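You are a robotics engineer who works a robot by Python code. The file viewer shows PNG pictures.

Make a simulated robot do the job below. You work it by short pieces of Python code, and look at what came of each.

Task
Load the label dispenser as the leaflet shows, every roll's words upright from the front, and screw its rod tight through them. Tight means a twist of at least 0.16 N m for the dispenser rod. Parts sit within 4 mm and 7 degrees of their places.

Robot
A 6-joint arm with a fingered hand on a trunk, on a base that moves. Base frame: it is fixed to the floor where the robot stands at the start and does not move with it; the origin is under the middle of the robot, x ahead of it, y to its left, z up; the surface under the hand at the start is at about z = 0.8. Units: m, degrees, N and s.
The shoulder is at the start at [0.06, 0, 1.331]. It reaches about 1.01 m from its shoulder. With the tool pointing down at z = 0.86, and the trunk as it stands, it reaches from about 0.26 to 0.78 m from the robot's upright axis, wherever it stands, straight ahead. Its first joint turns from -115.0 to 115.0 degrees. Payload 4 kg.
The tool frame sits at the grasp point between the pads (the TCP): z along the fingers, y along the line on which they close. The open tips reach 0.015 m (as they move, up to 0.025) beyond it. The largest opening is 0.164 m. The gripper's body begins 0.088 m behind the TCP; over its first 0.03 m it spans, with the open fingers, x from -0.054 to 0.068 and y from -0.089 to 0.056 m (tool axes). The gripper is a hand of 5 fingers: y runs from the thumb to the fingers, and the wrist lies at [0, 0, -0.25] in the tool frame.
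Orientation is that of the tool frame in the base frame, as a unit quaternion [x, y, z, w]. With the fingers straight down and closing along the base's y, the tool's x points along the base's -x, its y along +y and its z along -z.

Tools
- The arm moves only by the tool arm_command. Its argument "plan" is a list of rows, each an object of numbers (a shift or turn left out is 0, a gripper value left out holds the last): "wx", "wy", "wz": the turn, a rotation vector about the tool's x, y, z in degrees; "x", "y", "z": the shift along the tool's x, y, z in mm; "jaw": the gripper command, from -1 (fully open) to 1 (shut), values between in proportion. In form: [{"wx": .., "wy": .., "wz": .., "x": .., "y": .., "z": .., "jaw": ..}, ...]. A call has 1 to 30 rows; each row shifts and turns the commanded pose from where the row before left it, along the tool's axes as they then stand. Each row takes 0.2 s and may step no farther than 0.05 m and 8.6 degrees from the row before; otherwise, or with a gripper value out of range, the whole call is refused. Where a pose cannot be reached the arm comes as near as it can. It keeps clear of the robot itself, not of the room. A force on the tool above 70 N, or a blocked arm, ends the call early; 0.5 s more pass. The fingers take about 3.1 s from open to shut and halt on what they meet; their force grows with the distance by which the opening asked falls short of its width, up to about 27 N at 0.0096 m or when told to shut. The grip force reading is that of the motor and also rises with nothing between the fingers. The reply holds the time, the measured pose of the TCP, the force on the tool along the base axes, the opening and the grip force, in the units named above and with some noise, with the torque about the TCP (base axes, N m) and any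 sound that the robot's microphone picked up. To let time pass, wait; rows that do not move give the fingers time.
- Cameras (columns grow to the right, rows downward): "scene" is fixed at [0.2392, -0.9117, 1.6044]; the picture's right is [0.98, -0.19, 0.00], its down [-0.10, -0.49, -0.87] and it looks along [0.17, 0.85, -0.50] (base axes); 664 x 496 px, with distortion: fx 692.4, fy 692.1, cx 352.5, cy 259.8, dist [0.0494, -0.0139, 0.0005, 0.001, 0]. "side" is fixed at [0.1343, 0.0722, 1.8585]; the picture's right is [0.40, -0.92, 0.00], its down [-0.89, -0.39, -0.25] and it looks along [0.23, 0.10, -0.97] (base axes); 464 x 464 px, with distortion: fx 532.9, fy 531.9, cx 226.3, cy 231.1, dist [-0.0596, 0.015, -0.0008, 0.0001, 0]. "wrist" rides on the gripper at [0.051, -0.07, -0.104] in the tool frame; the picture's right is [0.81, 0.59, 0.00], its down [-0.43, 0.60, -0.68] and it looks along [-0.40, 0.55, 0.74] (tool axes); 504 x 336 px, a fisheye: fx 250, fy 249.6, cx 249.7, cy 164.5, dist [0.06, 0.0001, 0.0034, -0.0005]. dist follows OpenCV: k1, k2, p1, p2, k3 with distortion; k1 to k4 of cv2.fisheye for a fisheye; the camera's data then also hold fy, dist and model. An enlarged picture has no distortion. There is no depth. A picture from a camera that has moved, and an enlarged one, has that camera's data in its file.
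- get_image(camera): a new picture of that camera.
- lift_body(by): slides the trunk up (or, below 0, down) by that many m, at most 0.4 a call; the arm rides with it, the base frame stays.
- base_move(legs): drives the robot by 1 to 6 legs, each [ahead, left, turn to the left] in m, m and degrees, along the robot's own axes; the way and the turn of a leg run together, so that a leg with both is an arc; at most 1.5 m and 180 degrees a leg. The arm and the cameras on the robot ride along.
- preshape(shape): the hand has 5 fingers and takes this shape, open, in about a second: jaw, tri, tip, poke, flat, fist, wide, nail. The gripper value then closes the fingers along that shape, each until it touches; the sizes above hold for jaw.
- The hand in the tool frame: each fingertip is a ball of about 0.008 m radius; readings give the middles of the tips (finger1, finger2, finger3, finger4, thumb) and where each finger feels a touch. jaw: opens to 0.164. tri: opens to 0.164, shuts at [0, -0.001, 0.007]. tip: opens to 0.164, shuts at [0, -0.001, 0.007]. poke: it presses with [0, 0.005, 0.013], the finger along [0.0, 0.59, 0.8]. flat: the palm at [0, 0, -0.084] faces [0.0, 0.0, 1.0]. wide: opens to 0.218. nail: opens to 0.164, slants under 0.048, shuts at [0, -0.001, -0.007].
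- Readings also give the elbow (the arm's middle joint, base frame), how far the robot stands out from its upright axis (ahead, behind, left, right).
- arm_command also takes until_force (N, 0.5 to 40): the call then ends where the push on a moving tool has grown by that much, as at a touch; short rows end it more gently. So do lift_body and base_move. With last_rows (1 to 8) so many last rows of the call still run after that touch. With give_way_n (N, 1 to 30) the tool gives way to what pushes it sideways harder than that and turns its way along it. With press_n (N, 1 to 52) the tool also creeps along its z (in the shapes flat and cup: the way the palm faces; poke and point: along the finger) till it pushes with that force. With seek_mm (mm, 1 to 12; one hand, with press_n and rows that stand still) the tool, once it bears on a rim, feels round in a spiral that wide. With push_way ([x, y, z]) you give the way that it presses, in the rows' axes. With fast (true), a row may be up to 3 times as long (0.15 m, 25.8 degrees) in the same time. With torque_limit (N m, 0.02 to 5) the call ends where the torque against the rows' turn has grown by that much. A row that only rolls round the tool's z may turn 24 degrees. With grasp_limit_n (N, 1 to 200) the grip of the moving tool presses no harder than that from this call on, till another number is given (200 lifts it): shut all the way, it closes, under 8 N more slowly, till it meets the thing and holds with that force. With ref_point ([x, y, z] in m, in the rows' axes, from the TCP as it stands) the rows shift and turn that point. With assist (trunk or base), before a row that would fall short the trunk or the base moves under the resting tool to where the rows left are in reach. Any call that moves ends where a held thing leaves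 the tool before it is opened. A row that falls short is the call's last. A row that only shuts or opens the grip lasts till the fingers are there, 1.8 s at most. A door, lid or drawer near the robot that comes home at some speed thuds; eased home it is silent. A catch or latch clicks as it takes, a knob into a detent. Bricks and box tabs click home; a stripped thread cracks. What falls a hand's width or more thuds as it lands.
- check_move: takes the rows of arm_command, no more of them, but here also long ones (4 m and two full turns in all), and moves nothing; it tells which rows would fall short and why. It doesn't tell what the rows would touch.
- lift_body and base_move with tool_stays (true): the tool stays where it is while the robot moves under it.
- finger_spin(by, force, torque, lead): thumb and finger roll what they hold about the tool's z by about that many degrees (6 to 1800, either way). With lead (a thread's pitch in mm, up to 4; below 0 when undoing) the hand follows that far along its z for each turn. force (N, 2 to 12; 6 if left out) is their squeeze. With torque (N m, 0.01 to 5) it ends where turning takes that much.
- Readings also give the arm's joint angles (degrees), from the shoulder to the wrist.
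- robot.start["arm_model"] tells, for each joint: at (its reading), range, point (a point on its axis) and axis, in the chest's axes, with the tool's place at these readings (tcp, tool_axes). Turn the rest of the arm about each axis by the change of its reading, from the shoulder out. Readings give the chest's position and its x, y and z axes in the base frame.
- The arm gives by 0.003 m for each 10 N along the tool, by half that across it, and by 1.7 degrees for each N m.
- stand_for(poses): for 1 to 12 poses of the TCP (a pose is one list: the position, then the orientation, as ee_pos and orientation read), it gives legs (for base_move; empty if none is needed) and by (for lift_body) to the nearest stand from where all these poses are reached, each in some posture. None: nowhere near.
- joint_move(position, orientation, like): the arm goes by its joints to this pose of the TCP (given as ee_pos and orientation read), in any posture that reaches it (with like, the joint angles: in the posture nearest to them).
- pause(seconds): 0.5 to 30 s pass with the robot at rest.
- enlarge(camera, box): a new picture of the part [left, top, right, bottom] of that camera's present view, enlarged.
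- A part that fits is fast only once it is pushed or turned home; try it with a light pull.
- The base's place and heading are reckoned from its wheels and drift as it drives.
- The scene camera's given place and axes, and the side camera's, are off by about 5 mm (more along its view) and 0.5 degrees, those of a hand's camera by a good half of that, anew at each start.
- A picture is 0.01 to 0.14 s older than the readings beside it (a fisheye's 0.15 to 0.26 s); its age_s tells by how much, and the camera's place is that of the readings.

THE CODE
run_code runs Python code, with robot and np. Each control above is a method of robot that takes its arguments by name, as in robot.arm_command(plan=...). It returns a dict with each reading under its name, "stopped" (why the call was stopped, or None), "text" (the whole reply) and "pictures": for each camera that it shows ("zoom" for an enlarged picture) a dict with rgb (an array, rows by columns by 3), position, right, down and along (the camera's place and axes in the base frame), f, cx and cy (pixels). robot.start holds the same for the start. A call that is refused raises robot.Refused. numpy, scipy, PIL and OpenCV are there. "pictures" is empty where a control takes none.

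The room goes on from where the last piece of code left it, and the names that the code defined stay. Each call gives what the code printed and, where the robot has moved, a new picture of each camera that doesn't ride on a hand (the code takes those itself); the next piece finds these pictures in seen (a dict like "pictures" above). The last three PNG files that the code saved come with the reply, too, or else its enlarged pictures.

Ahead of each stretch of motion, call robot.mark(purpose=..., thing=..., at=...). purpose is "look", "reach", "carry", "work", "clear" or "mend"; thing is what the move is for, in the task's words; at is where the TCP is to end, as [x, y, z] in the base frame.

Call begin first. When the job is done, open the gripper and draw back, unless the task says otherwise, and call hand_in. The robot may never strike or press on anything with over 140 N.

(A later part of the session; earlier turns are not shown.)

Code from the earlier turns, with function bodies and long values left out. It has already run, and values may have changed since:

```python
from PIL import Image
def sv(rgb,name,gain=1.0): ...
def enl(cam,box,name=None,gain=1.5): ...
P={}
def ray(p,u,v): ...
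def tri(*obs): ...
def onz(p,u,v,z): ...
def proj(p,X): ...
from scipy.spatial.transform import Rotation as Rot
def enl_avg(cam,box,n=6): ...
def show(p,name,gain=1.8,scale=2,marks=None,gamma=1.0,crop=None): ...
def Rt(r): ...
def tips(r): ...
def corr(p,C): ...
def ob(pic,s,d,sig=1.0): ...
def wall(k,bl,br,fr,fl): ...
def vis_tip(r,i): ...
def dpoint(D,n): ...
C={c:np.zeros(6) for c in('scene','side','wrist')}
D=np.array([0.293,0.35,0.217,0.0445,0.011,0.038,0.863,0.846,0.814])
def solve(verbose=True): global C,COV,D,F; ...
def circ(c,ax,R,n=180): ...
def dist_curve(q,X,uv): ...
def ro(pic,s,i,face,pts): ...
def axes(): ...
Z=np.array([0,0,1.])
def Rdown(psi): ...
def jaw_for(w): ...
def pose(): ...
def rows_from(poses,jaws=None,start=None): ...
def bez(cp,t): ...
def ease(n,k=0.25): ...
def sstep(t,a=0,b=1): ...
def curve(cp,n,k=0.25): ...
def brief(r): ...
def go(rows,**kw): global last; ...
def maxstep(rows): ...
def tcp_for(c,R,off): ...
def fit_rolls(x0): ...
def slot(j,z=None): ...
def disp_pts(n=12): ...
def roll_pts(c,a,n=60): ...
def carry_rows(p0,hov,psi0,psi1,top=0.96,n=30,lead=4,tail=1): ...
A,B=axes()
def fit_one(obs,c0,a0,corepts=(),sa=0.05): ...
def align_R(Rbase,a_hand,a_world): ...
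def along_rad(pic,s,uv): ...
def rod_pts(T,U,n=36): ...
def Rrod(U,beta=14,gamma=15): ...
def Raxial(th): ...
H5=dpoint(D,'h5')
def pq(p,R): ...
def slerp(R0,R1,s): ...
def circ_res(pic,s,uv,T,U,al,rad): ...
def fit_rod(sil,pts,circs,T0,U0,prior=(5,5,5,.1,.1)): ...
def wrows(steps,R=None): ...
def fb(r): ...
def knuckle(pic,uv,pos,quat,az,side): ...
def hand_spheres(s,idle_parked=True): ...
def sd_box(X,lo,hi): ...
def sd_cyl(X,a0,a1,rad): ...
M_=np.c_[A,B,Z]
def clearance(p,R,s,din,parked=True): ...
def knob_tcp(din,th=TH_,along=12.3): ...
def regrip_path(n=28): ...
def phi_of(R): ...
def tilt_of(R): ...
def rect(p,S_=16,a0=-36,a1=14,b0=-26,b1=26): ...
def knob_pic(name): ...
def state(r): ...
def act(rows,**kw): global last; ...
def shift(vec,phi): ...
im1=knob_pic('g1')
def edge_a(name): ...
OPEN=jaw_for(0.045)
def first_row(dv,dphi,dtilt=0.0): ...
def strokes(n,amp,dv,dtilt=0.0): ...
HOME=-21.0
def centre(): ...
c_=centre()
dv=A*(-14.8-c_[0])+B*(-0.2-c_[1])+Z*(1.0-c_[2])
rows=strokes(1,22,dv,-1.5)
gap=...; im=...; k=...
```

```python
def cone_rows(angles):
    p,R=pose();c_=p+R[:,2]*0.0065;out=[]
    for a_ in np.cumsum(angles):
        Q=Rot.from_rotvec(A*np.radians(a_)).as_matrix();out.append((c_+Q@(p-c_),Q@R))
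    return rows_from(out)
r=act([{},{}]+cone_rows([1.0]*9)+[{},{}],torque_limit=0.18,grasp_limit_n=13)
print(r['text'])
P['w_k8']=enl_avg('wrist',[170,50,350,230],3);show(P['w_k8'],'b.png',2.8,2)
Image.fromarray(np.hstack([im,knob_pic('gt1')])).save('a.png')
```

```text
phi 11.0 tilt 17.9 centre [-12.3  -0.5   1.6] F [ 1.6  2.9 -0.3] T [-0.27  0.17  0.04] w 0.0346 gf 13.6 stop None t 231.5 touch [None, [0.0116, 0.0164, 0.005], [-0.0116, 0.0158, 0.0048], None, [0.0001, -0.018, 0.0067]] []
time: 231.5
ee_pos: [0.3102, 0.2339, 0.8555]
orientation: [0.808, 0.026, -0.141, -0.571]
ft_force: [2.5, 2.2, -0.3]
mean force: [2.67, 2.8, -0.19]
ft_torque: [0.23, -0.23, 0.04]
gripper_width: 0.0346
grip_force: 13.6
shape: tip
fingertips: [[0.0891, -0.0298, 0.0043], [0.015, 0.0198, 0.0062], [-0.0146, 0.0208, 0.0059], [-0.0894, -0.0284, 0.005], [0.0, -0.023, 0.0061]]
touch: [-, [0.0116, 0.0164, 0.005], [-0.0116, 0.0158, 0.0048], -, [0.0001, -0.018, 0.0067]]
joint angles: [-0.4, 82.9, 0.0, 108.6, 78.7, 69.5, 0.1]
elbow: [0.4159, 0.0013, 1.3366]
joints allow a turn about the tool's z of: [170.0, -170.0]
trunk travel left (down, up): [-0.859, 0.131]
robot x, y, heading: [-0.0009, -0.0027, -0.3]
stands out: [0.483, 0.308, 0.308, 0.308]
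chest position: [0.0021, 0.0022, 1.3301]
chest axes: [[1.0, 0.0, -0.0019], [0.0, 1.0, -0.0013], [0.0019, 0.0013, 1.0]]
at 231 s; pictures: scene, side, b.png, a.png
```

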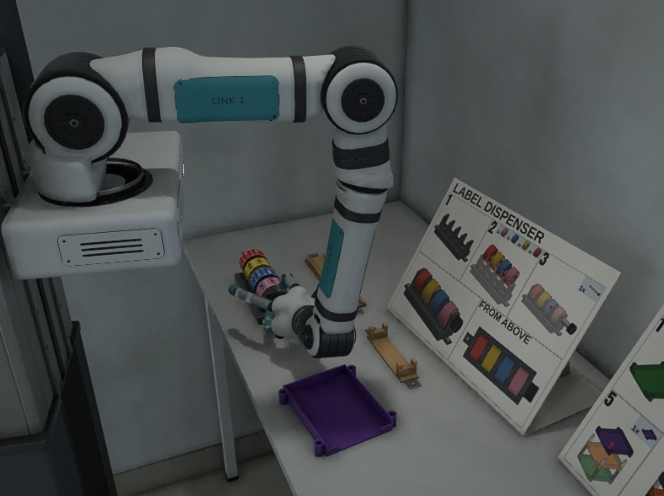

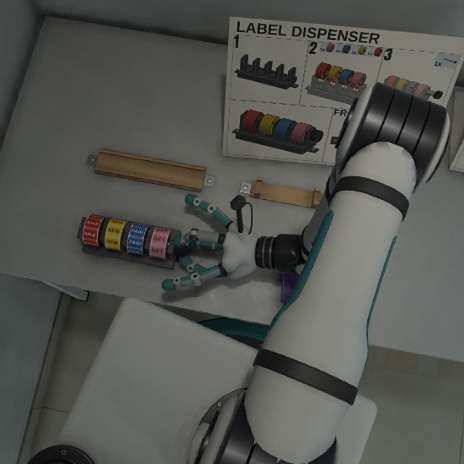

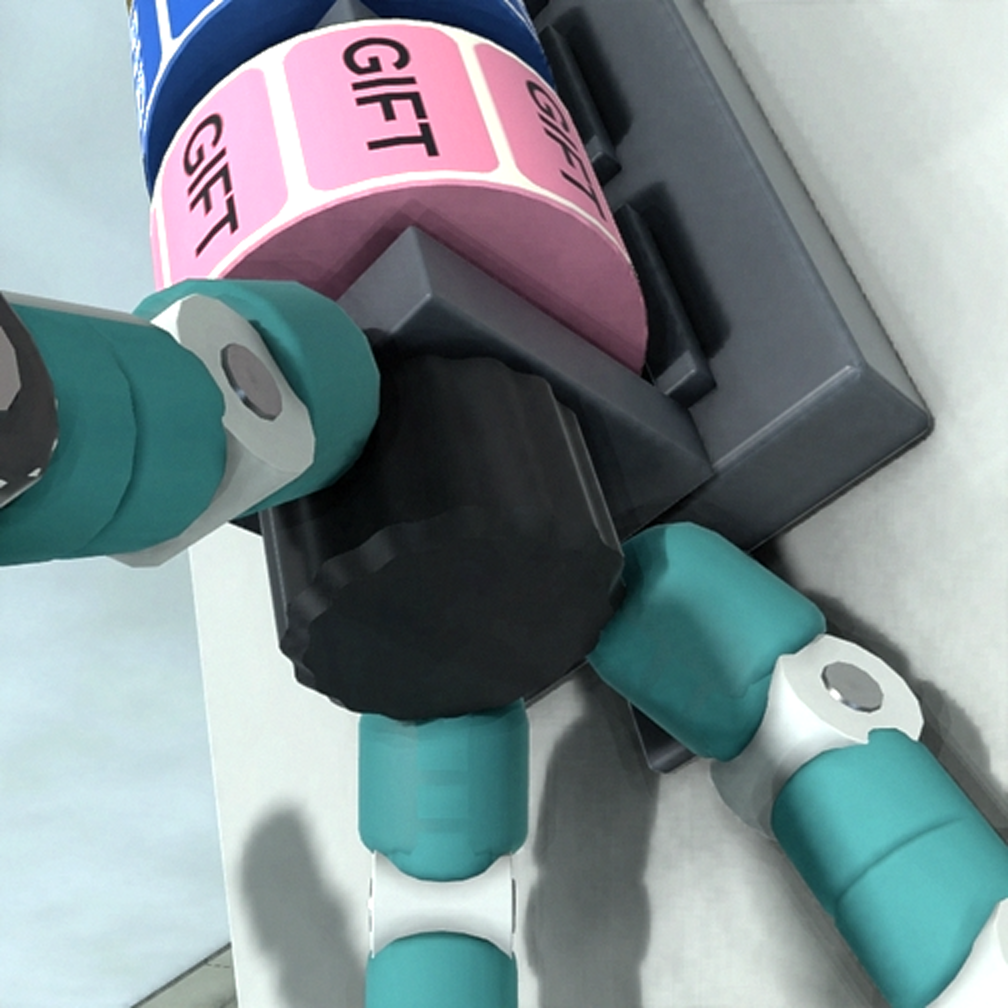

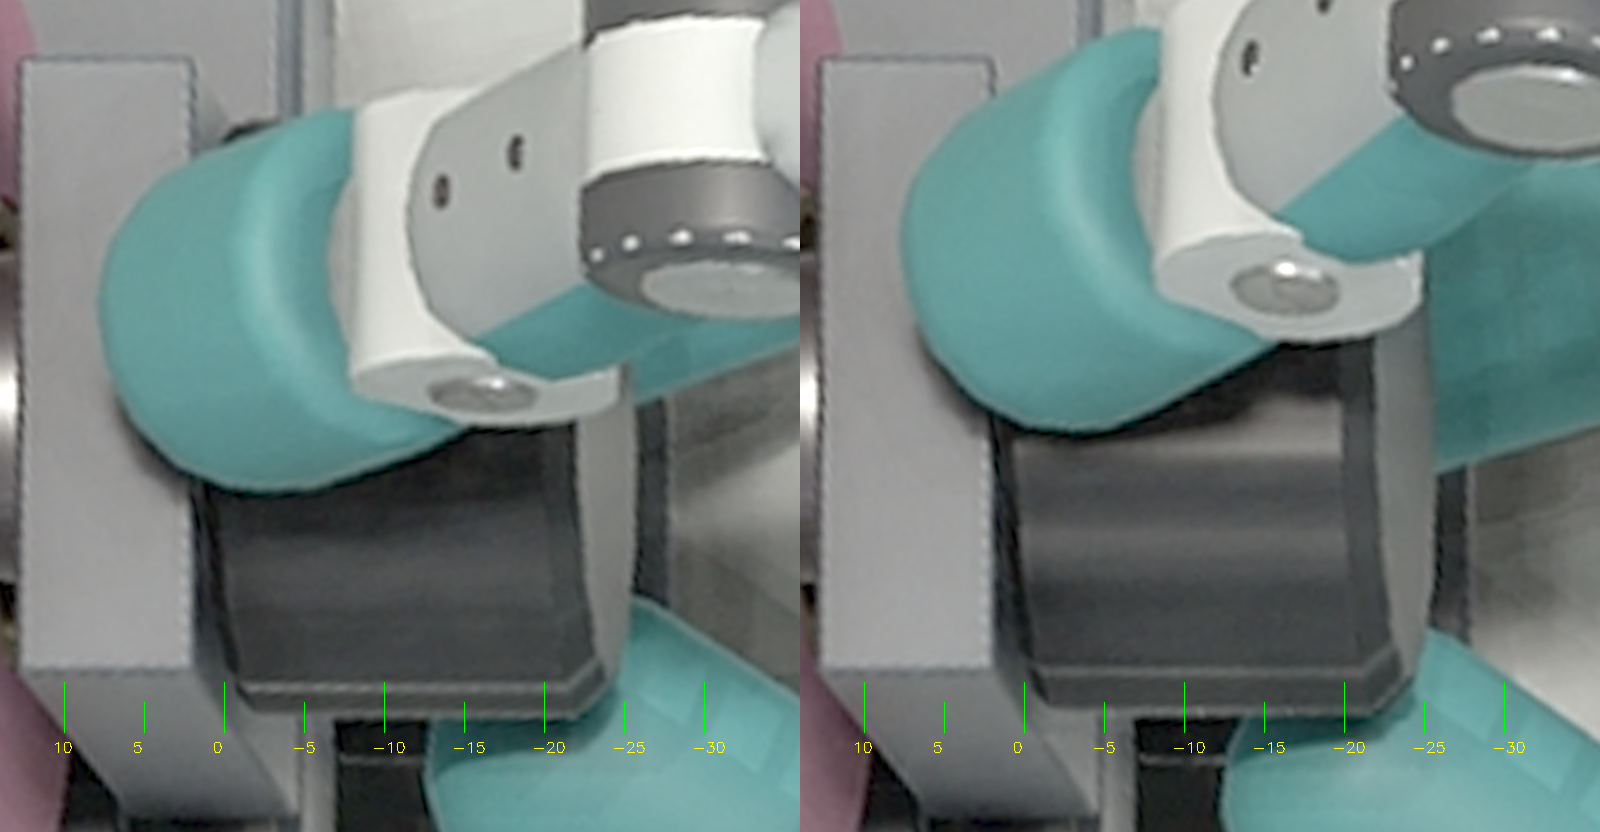

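```python
last=robot.pause(seconds=0.5);state(last)
p0,R0_=pose()
end=p0-A*0.075+Z*0.17
pts,e=curve([p0,p0-A*0.035+Z*0.007,p0-A*0.06+Z*0.03,end],15,0.3)
Rend=Raxial(45)
ps=[(q,slerp(R0_,Rend,sstep(s,0.05,1))) for q,s in zip(pts,e)]
sv_=[31+59*np.clip((q[2]-p0[2]-0.05)/0.11,0,1) for q in pts]
back=rows_from(ps,[jaw_for((2*s-16)*1e-3) for s in sv_]);print(maxstep(back))
for (q,S_),s in zip(ps,sv_):
    cl=clearance(q,S_,s,185.5);print(((q-H5)@M_*1e3).round(),round(s),{k_:v for k_,v in cl.items() if v[0]<14})
print(robot.check_move(plan=back)['text'])
```

```text
phi 11.0 tilt 17.9 centre [-12.4  -0.4   1.5] F [ 1.3  4.  -0.1] T [-0.28  0.21  0.04] w 0.0345 gf 13.0 stop None t 232.0 touch [None, [0.0112, 0.0164, 0.0047], [-0.0112, 0.0162, 0.0047], None, [0.0003, -0.0181, 0.0063]] []
(np.float64(16.865996501837653), np.float64(3.882074445447949))
[-23.  -0.   4.] 31 {'table': (5.3, 36), 'rolls': (8.1, 180), 'walls': (8.0, 180), 'shaft': (13.8, 180), 'knob': (0.3, 36)}
[-31.  -0.   7.] 31 {'table': (7.8, 36), 'knob': (1.7, 36)}
[-41.  -0.  12.] 31 {'table': (13.6, 36), 'knob': (10.0, 36)}
[-53.  -0.  23.] 31 {}
[-62.  -0.  36.] 31 {}
[-69.  -0.  52.] 31 {}
[-75.  -0.  68.] 39 {}
[-79.  -0.  84.] 47 {}
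[-83.  -0. 100.] 56 {}
[-86.  -0. 117.] 65 {}
[-89.  -0. 134.] 74 {}
[-91.  -0. 149.] 82 {}
[-92.  -0. 161.] 89 {}
[-93.  -0. 169.] 90 {}
[-94.  -0. 173.] 90 {}
every row is in reach
fingertips at the last pose, as now bent (base frame): [[0.408, 0.203, 1.042], [0.343, 0.154, 1.007], [0.315, 0.147, 1.007], [0.234, 0.165, 1.043], [0.322, 0.18, 1.037]]
at 232 s; pictures: scene, side
```

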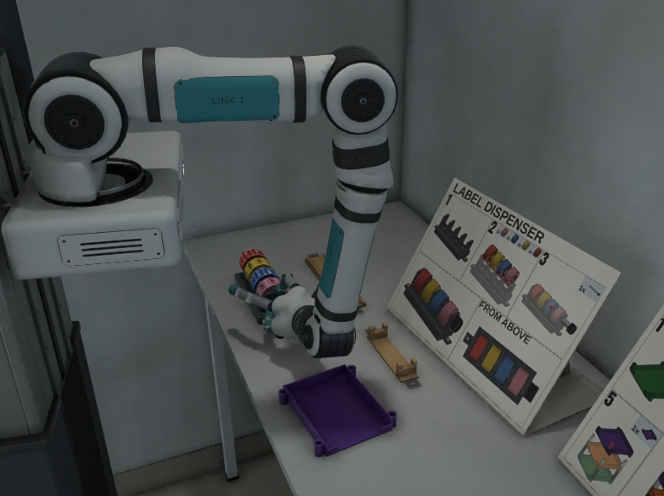

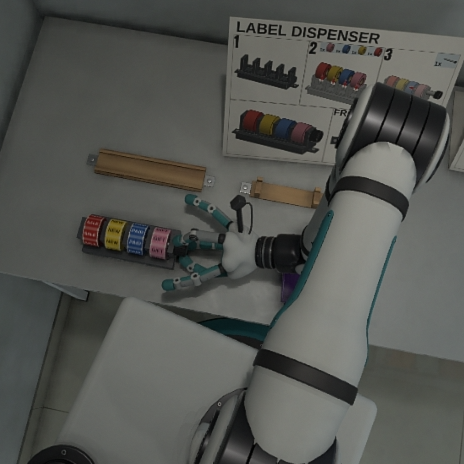

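```python
robot.mark(purpose='clear',thing='dispenser rod',at=end.tolist())
sv_=[max(s,33) for s in sv_]
back=rows_from(ps,[jaw_for((2*s-16)*1e-3) for s in sv_])
r=go([{'jaw':jaw_for(0.050)}]+back,grasp_limit_n=200)
P['s_end']=enl_avg('side',[72,185,205,295],4);show(P['s_end'],'a.png',2.2,2)
P['c_end']=enl_avg('scene',[212,240,322,329],4);show(P['c_end'],'b.png',2.4,2,proj(corr(P['c_end'],C),np.vstack([roll_pts(slot(j,D[7]-0.0017),A,30) for j in(1,2,3,4)])))
imE=knob_pic('gE');print('gap',HOME-edge_a('gE'));Image.fromarray(imE).save('c.png')
```

```text
t 237.3 stop None pos [0.3282, 0.1608, 1.0266] q [0.919, 0.097, -0.043, -0.379] F [0.9, 1.1, -0.5] T [0.0, 0.01, 0.03] w 0.1139 gf 0.0
 tips [[113.1, -36.7, -10.7], [39.1, 52.0, 6.6], [-37.3, 51.9, 6.7], [-111.7, -36.8, -10.2], [-0.1, -64.6, 6.5]] J [2.3, 33.8, 0.0, 141.0, 70.4, 46.3, 7.4]
  joints allow a turn about the tool's z of : [160.0, -180.0]
gap 8.100000000000001
at 238 s; pictures: scene, side, a.png, b.png, c.png
```

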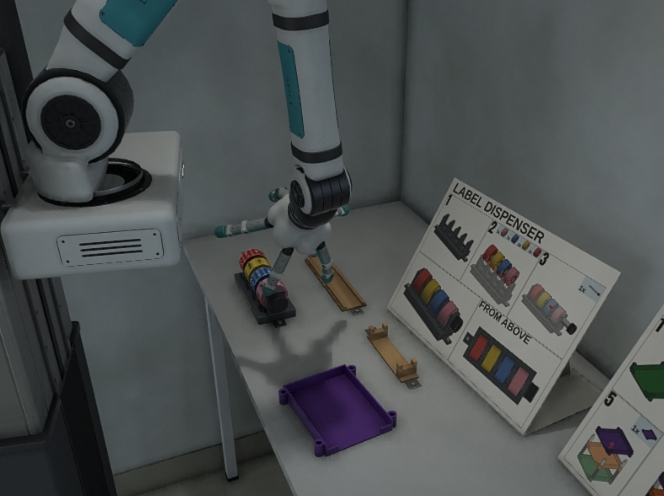

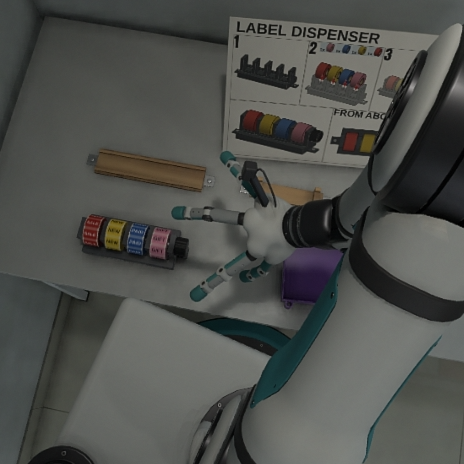

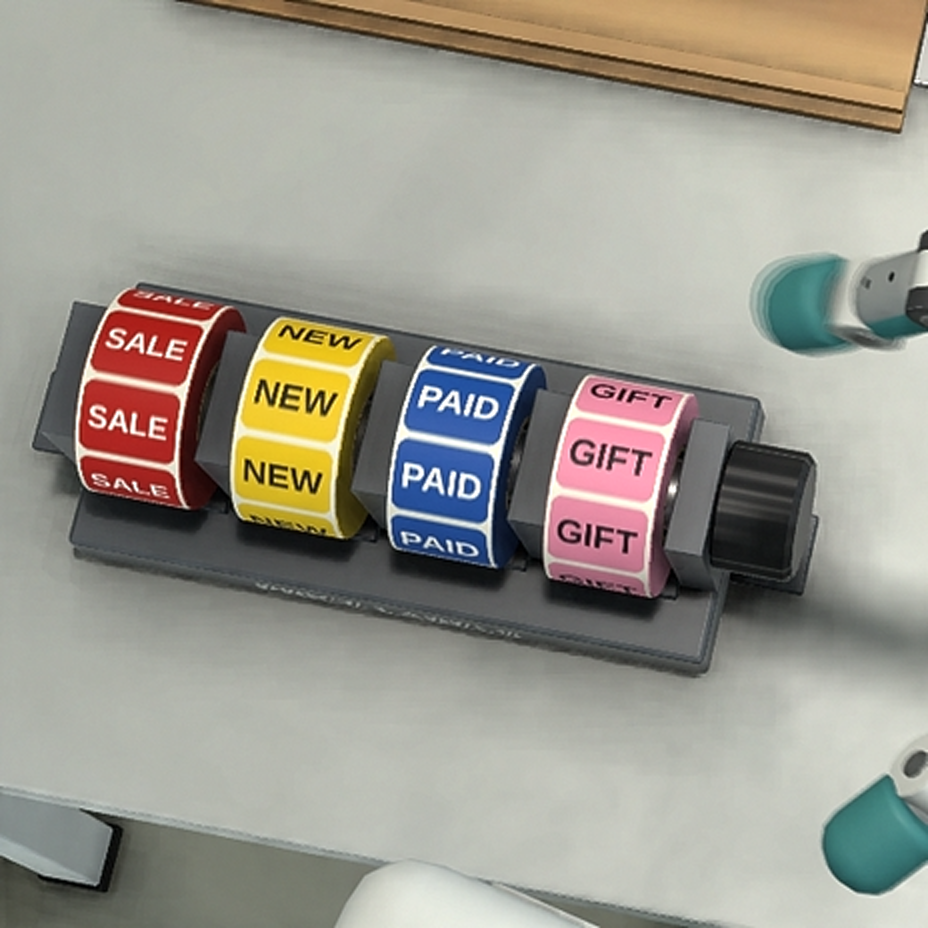

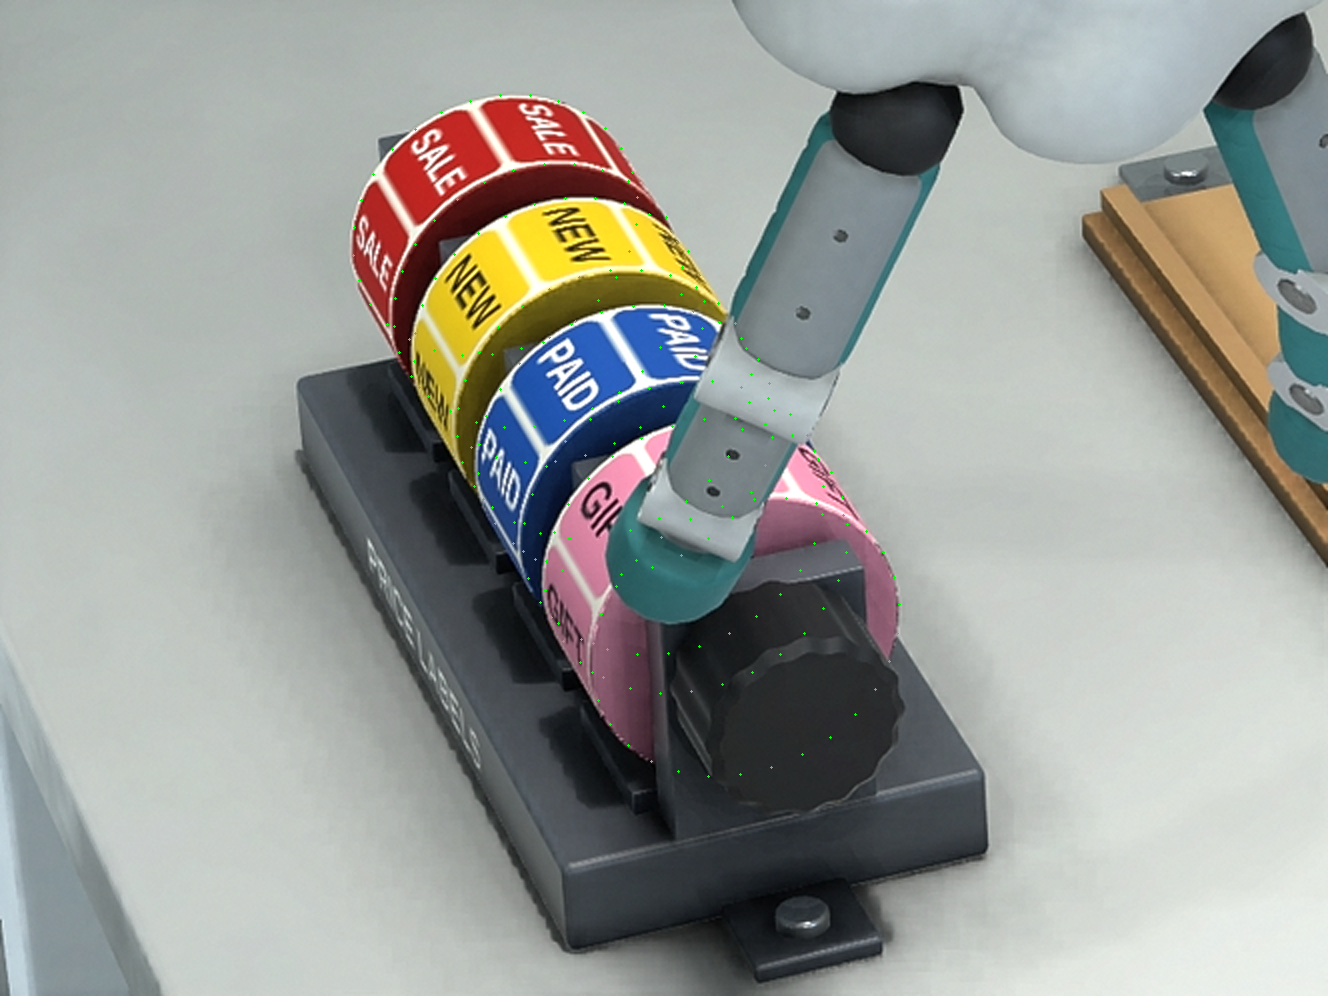

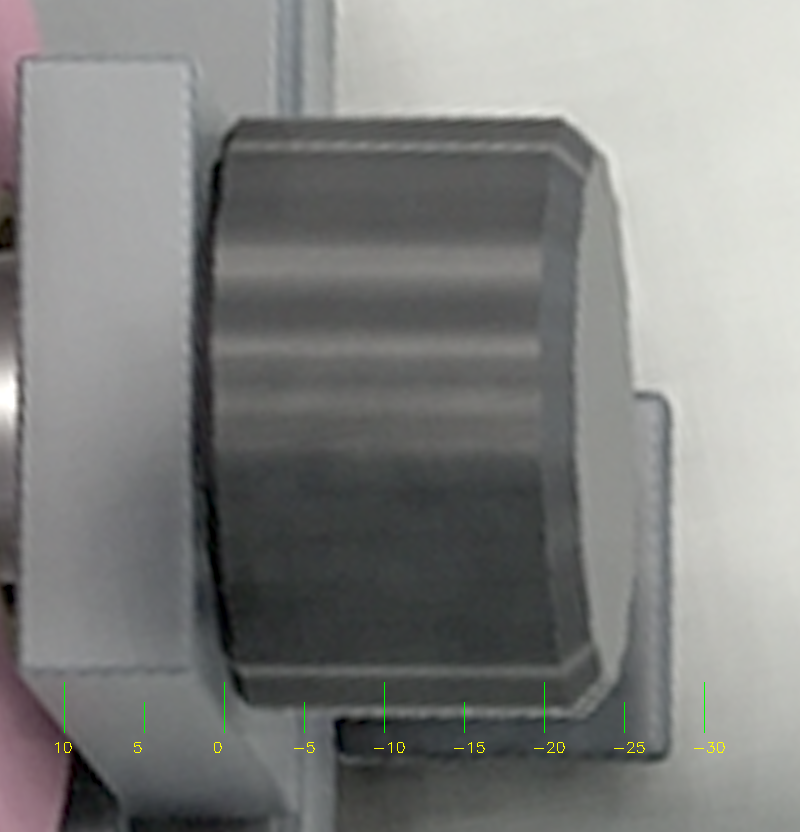

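Request:
hand_in()

```text
Handed in.
```

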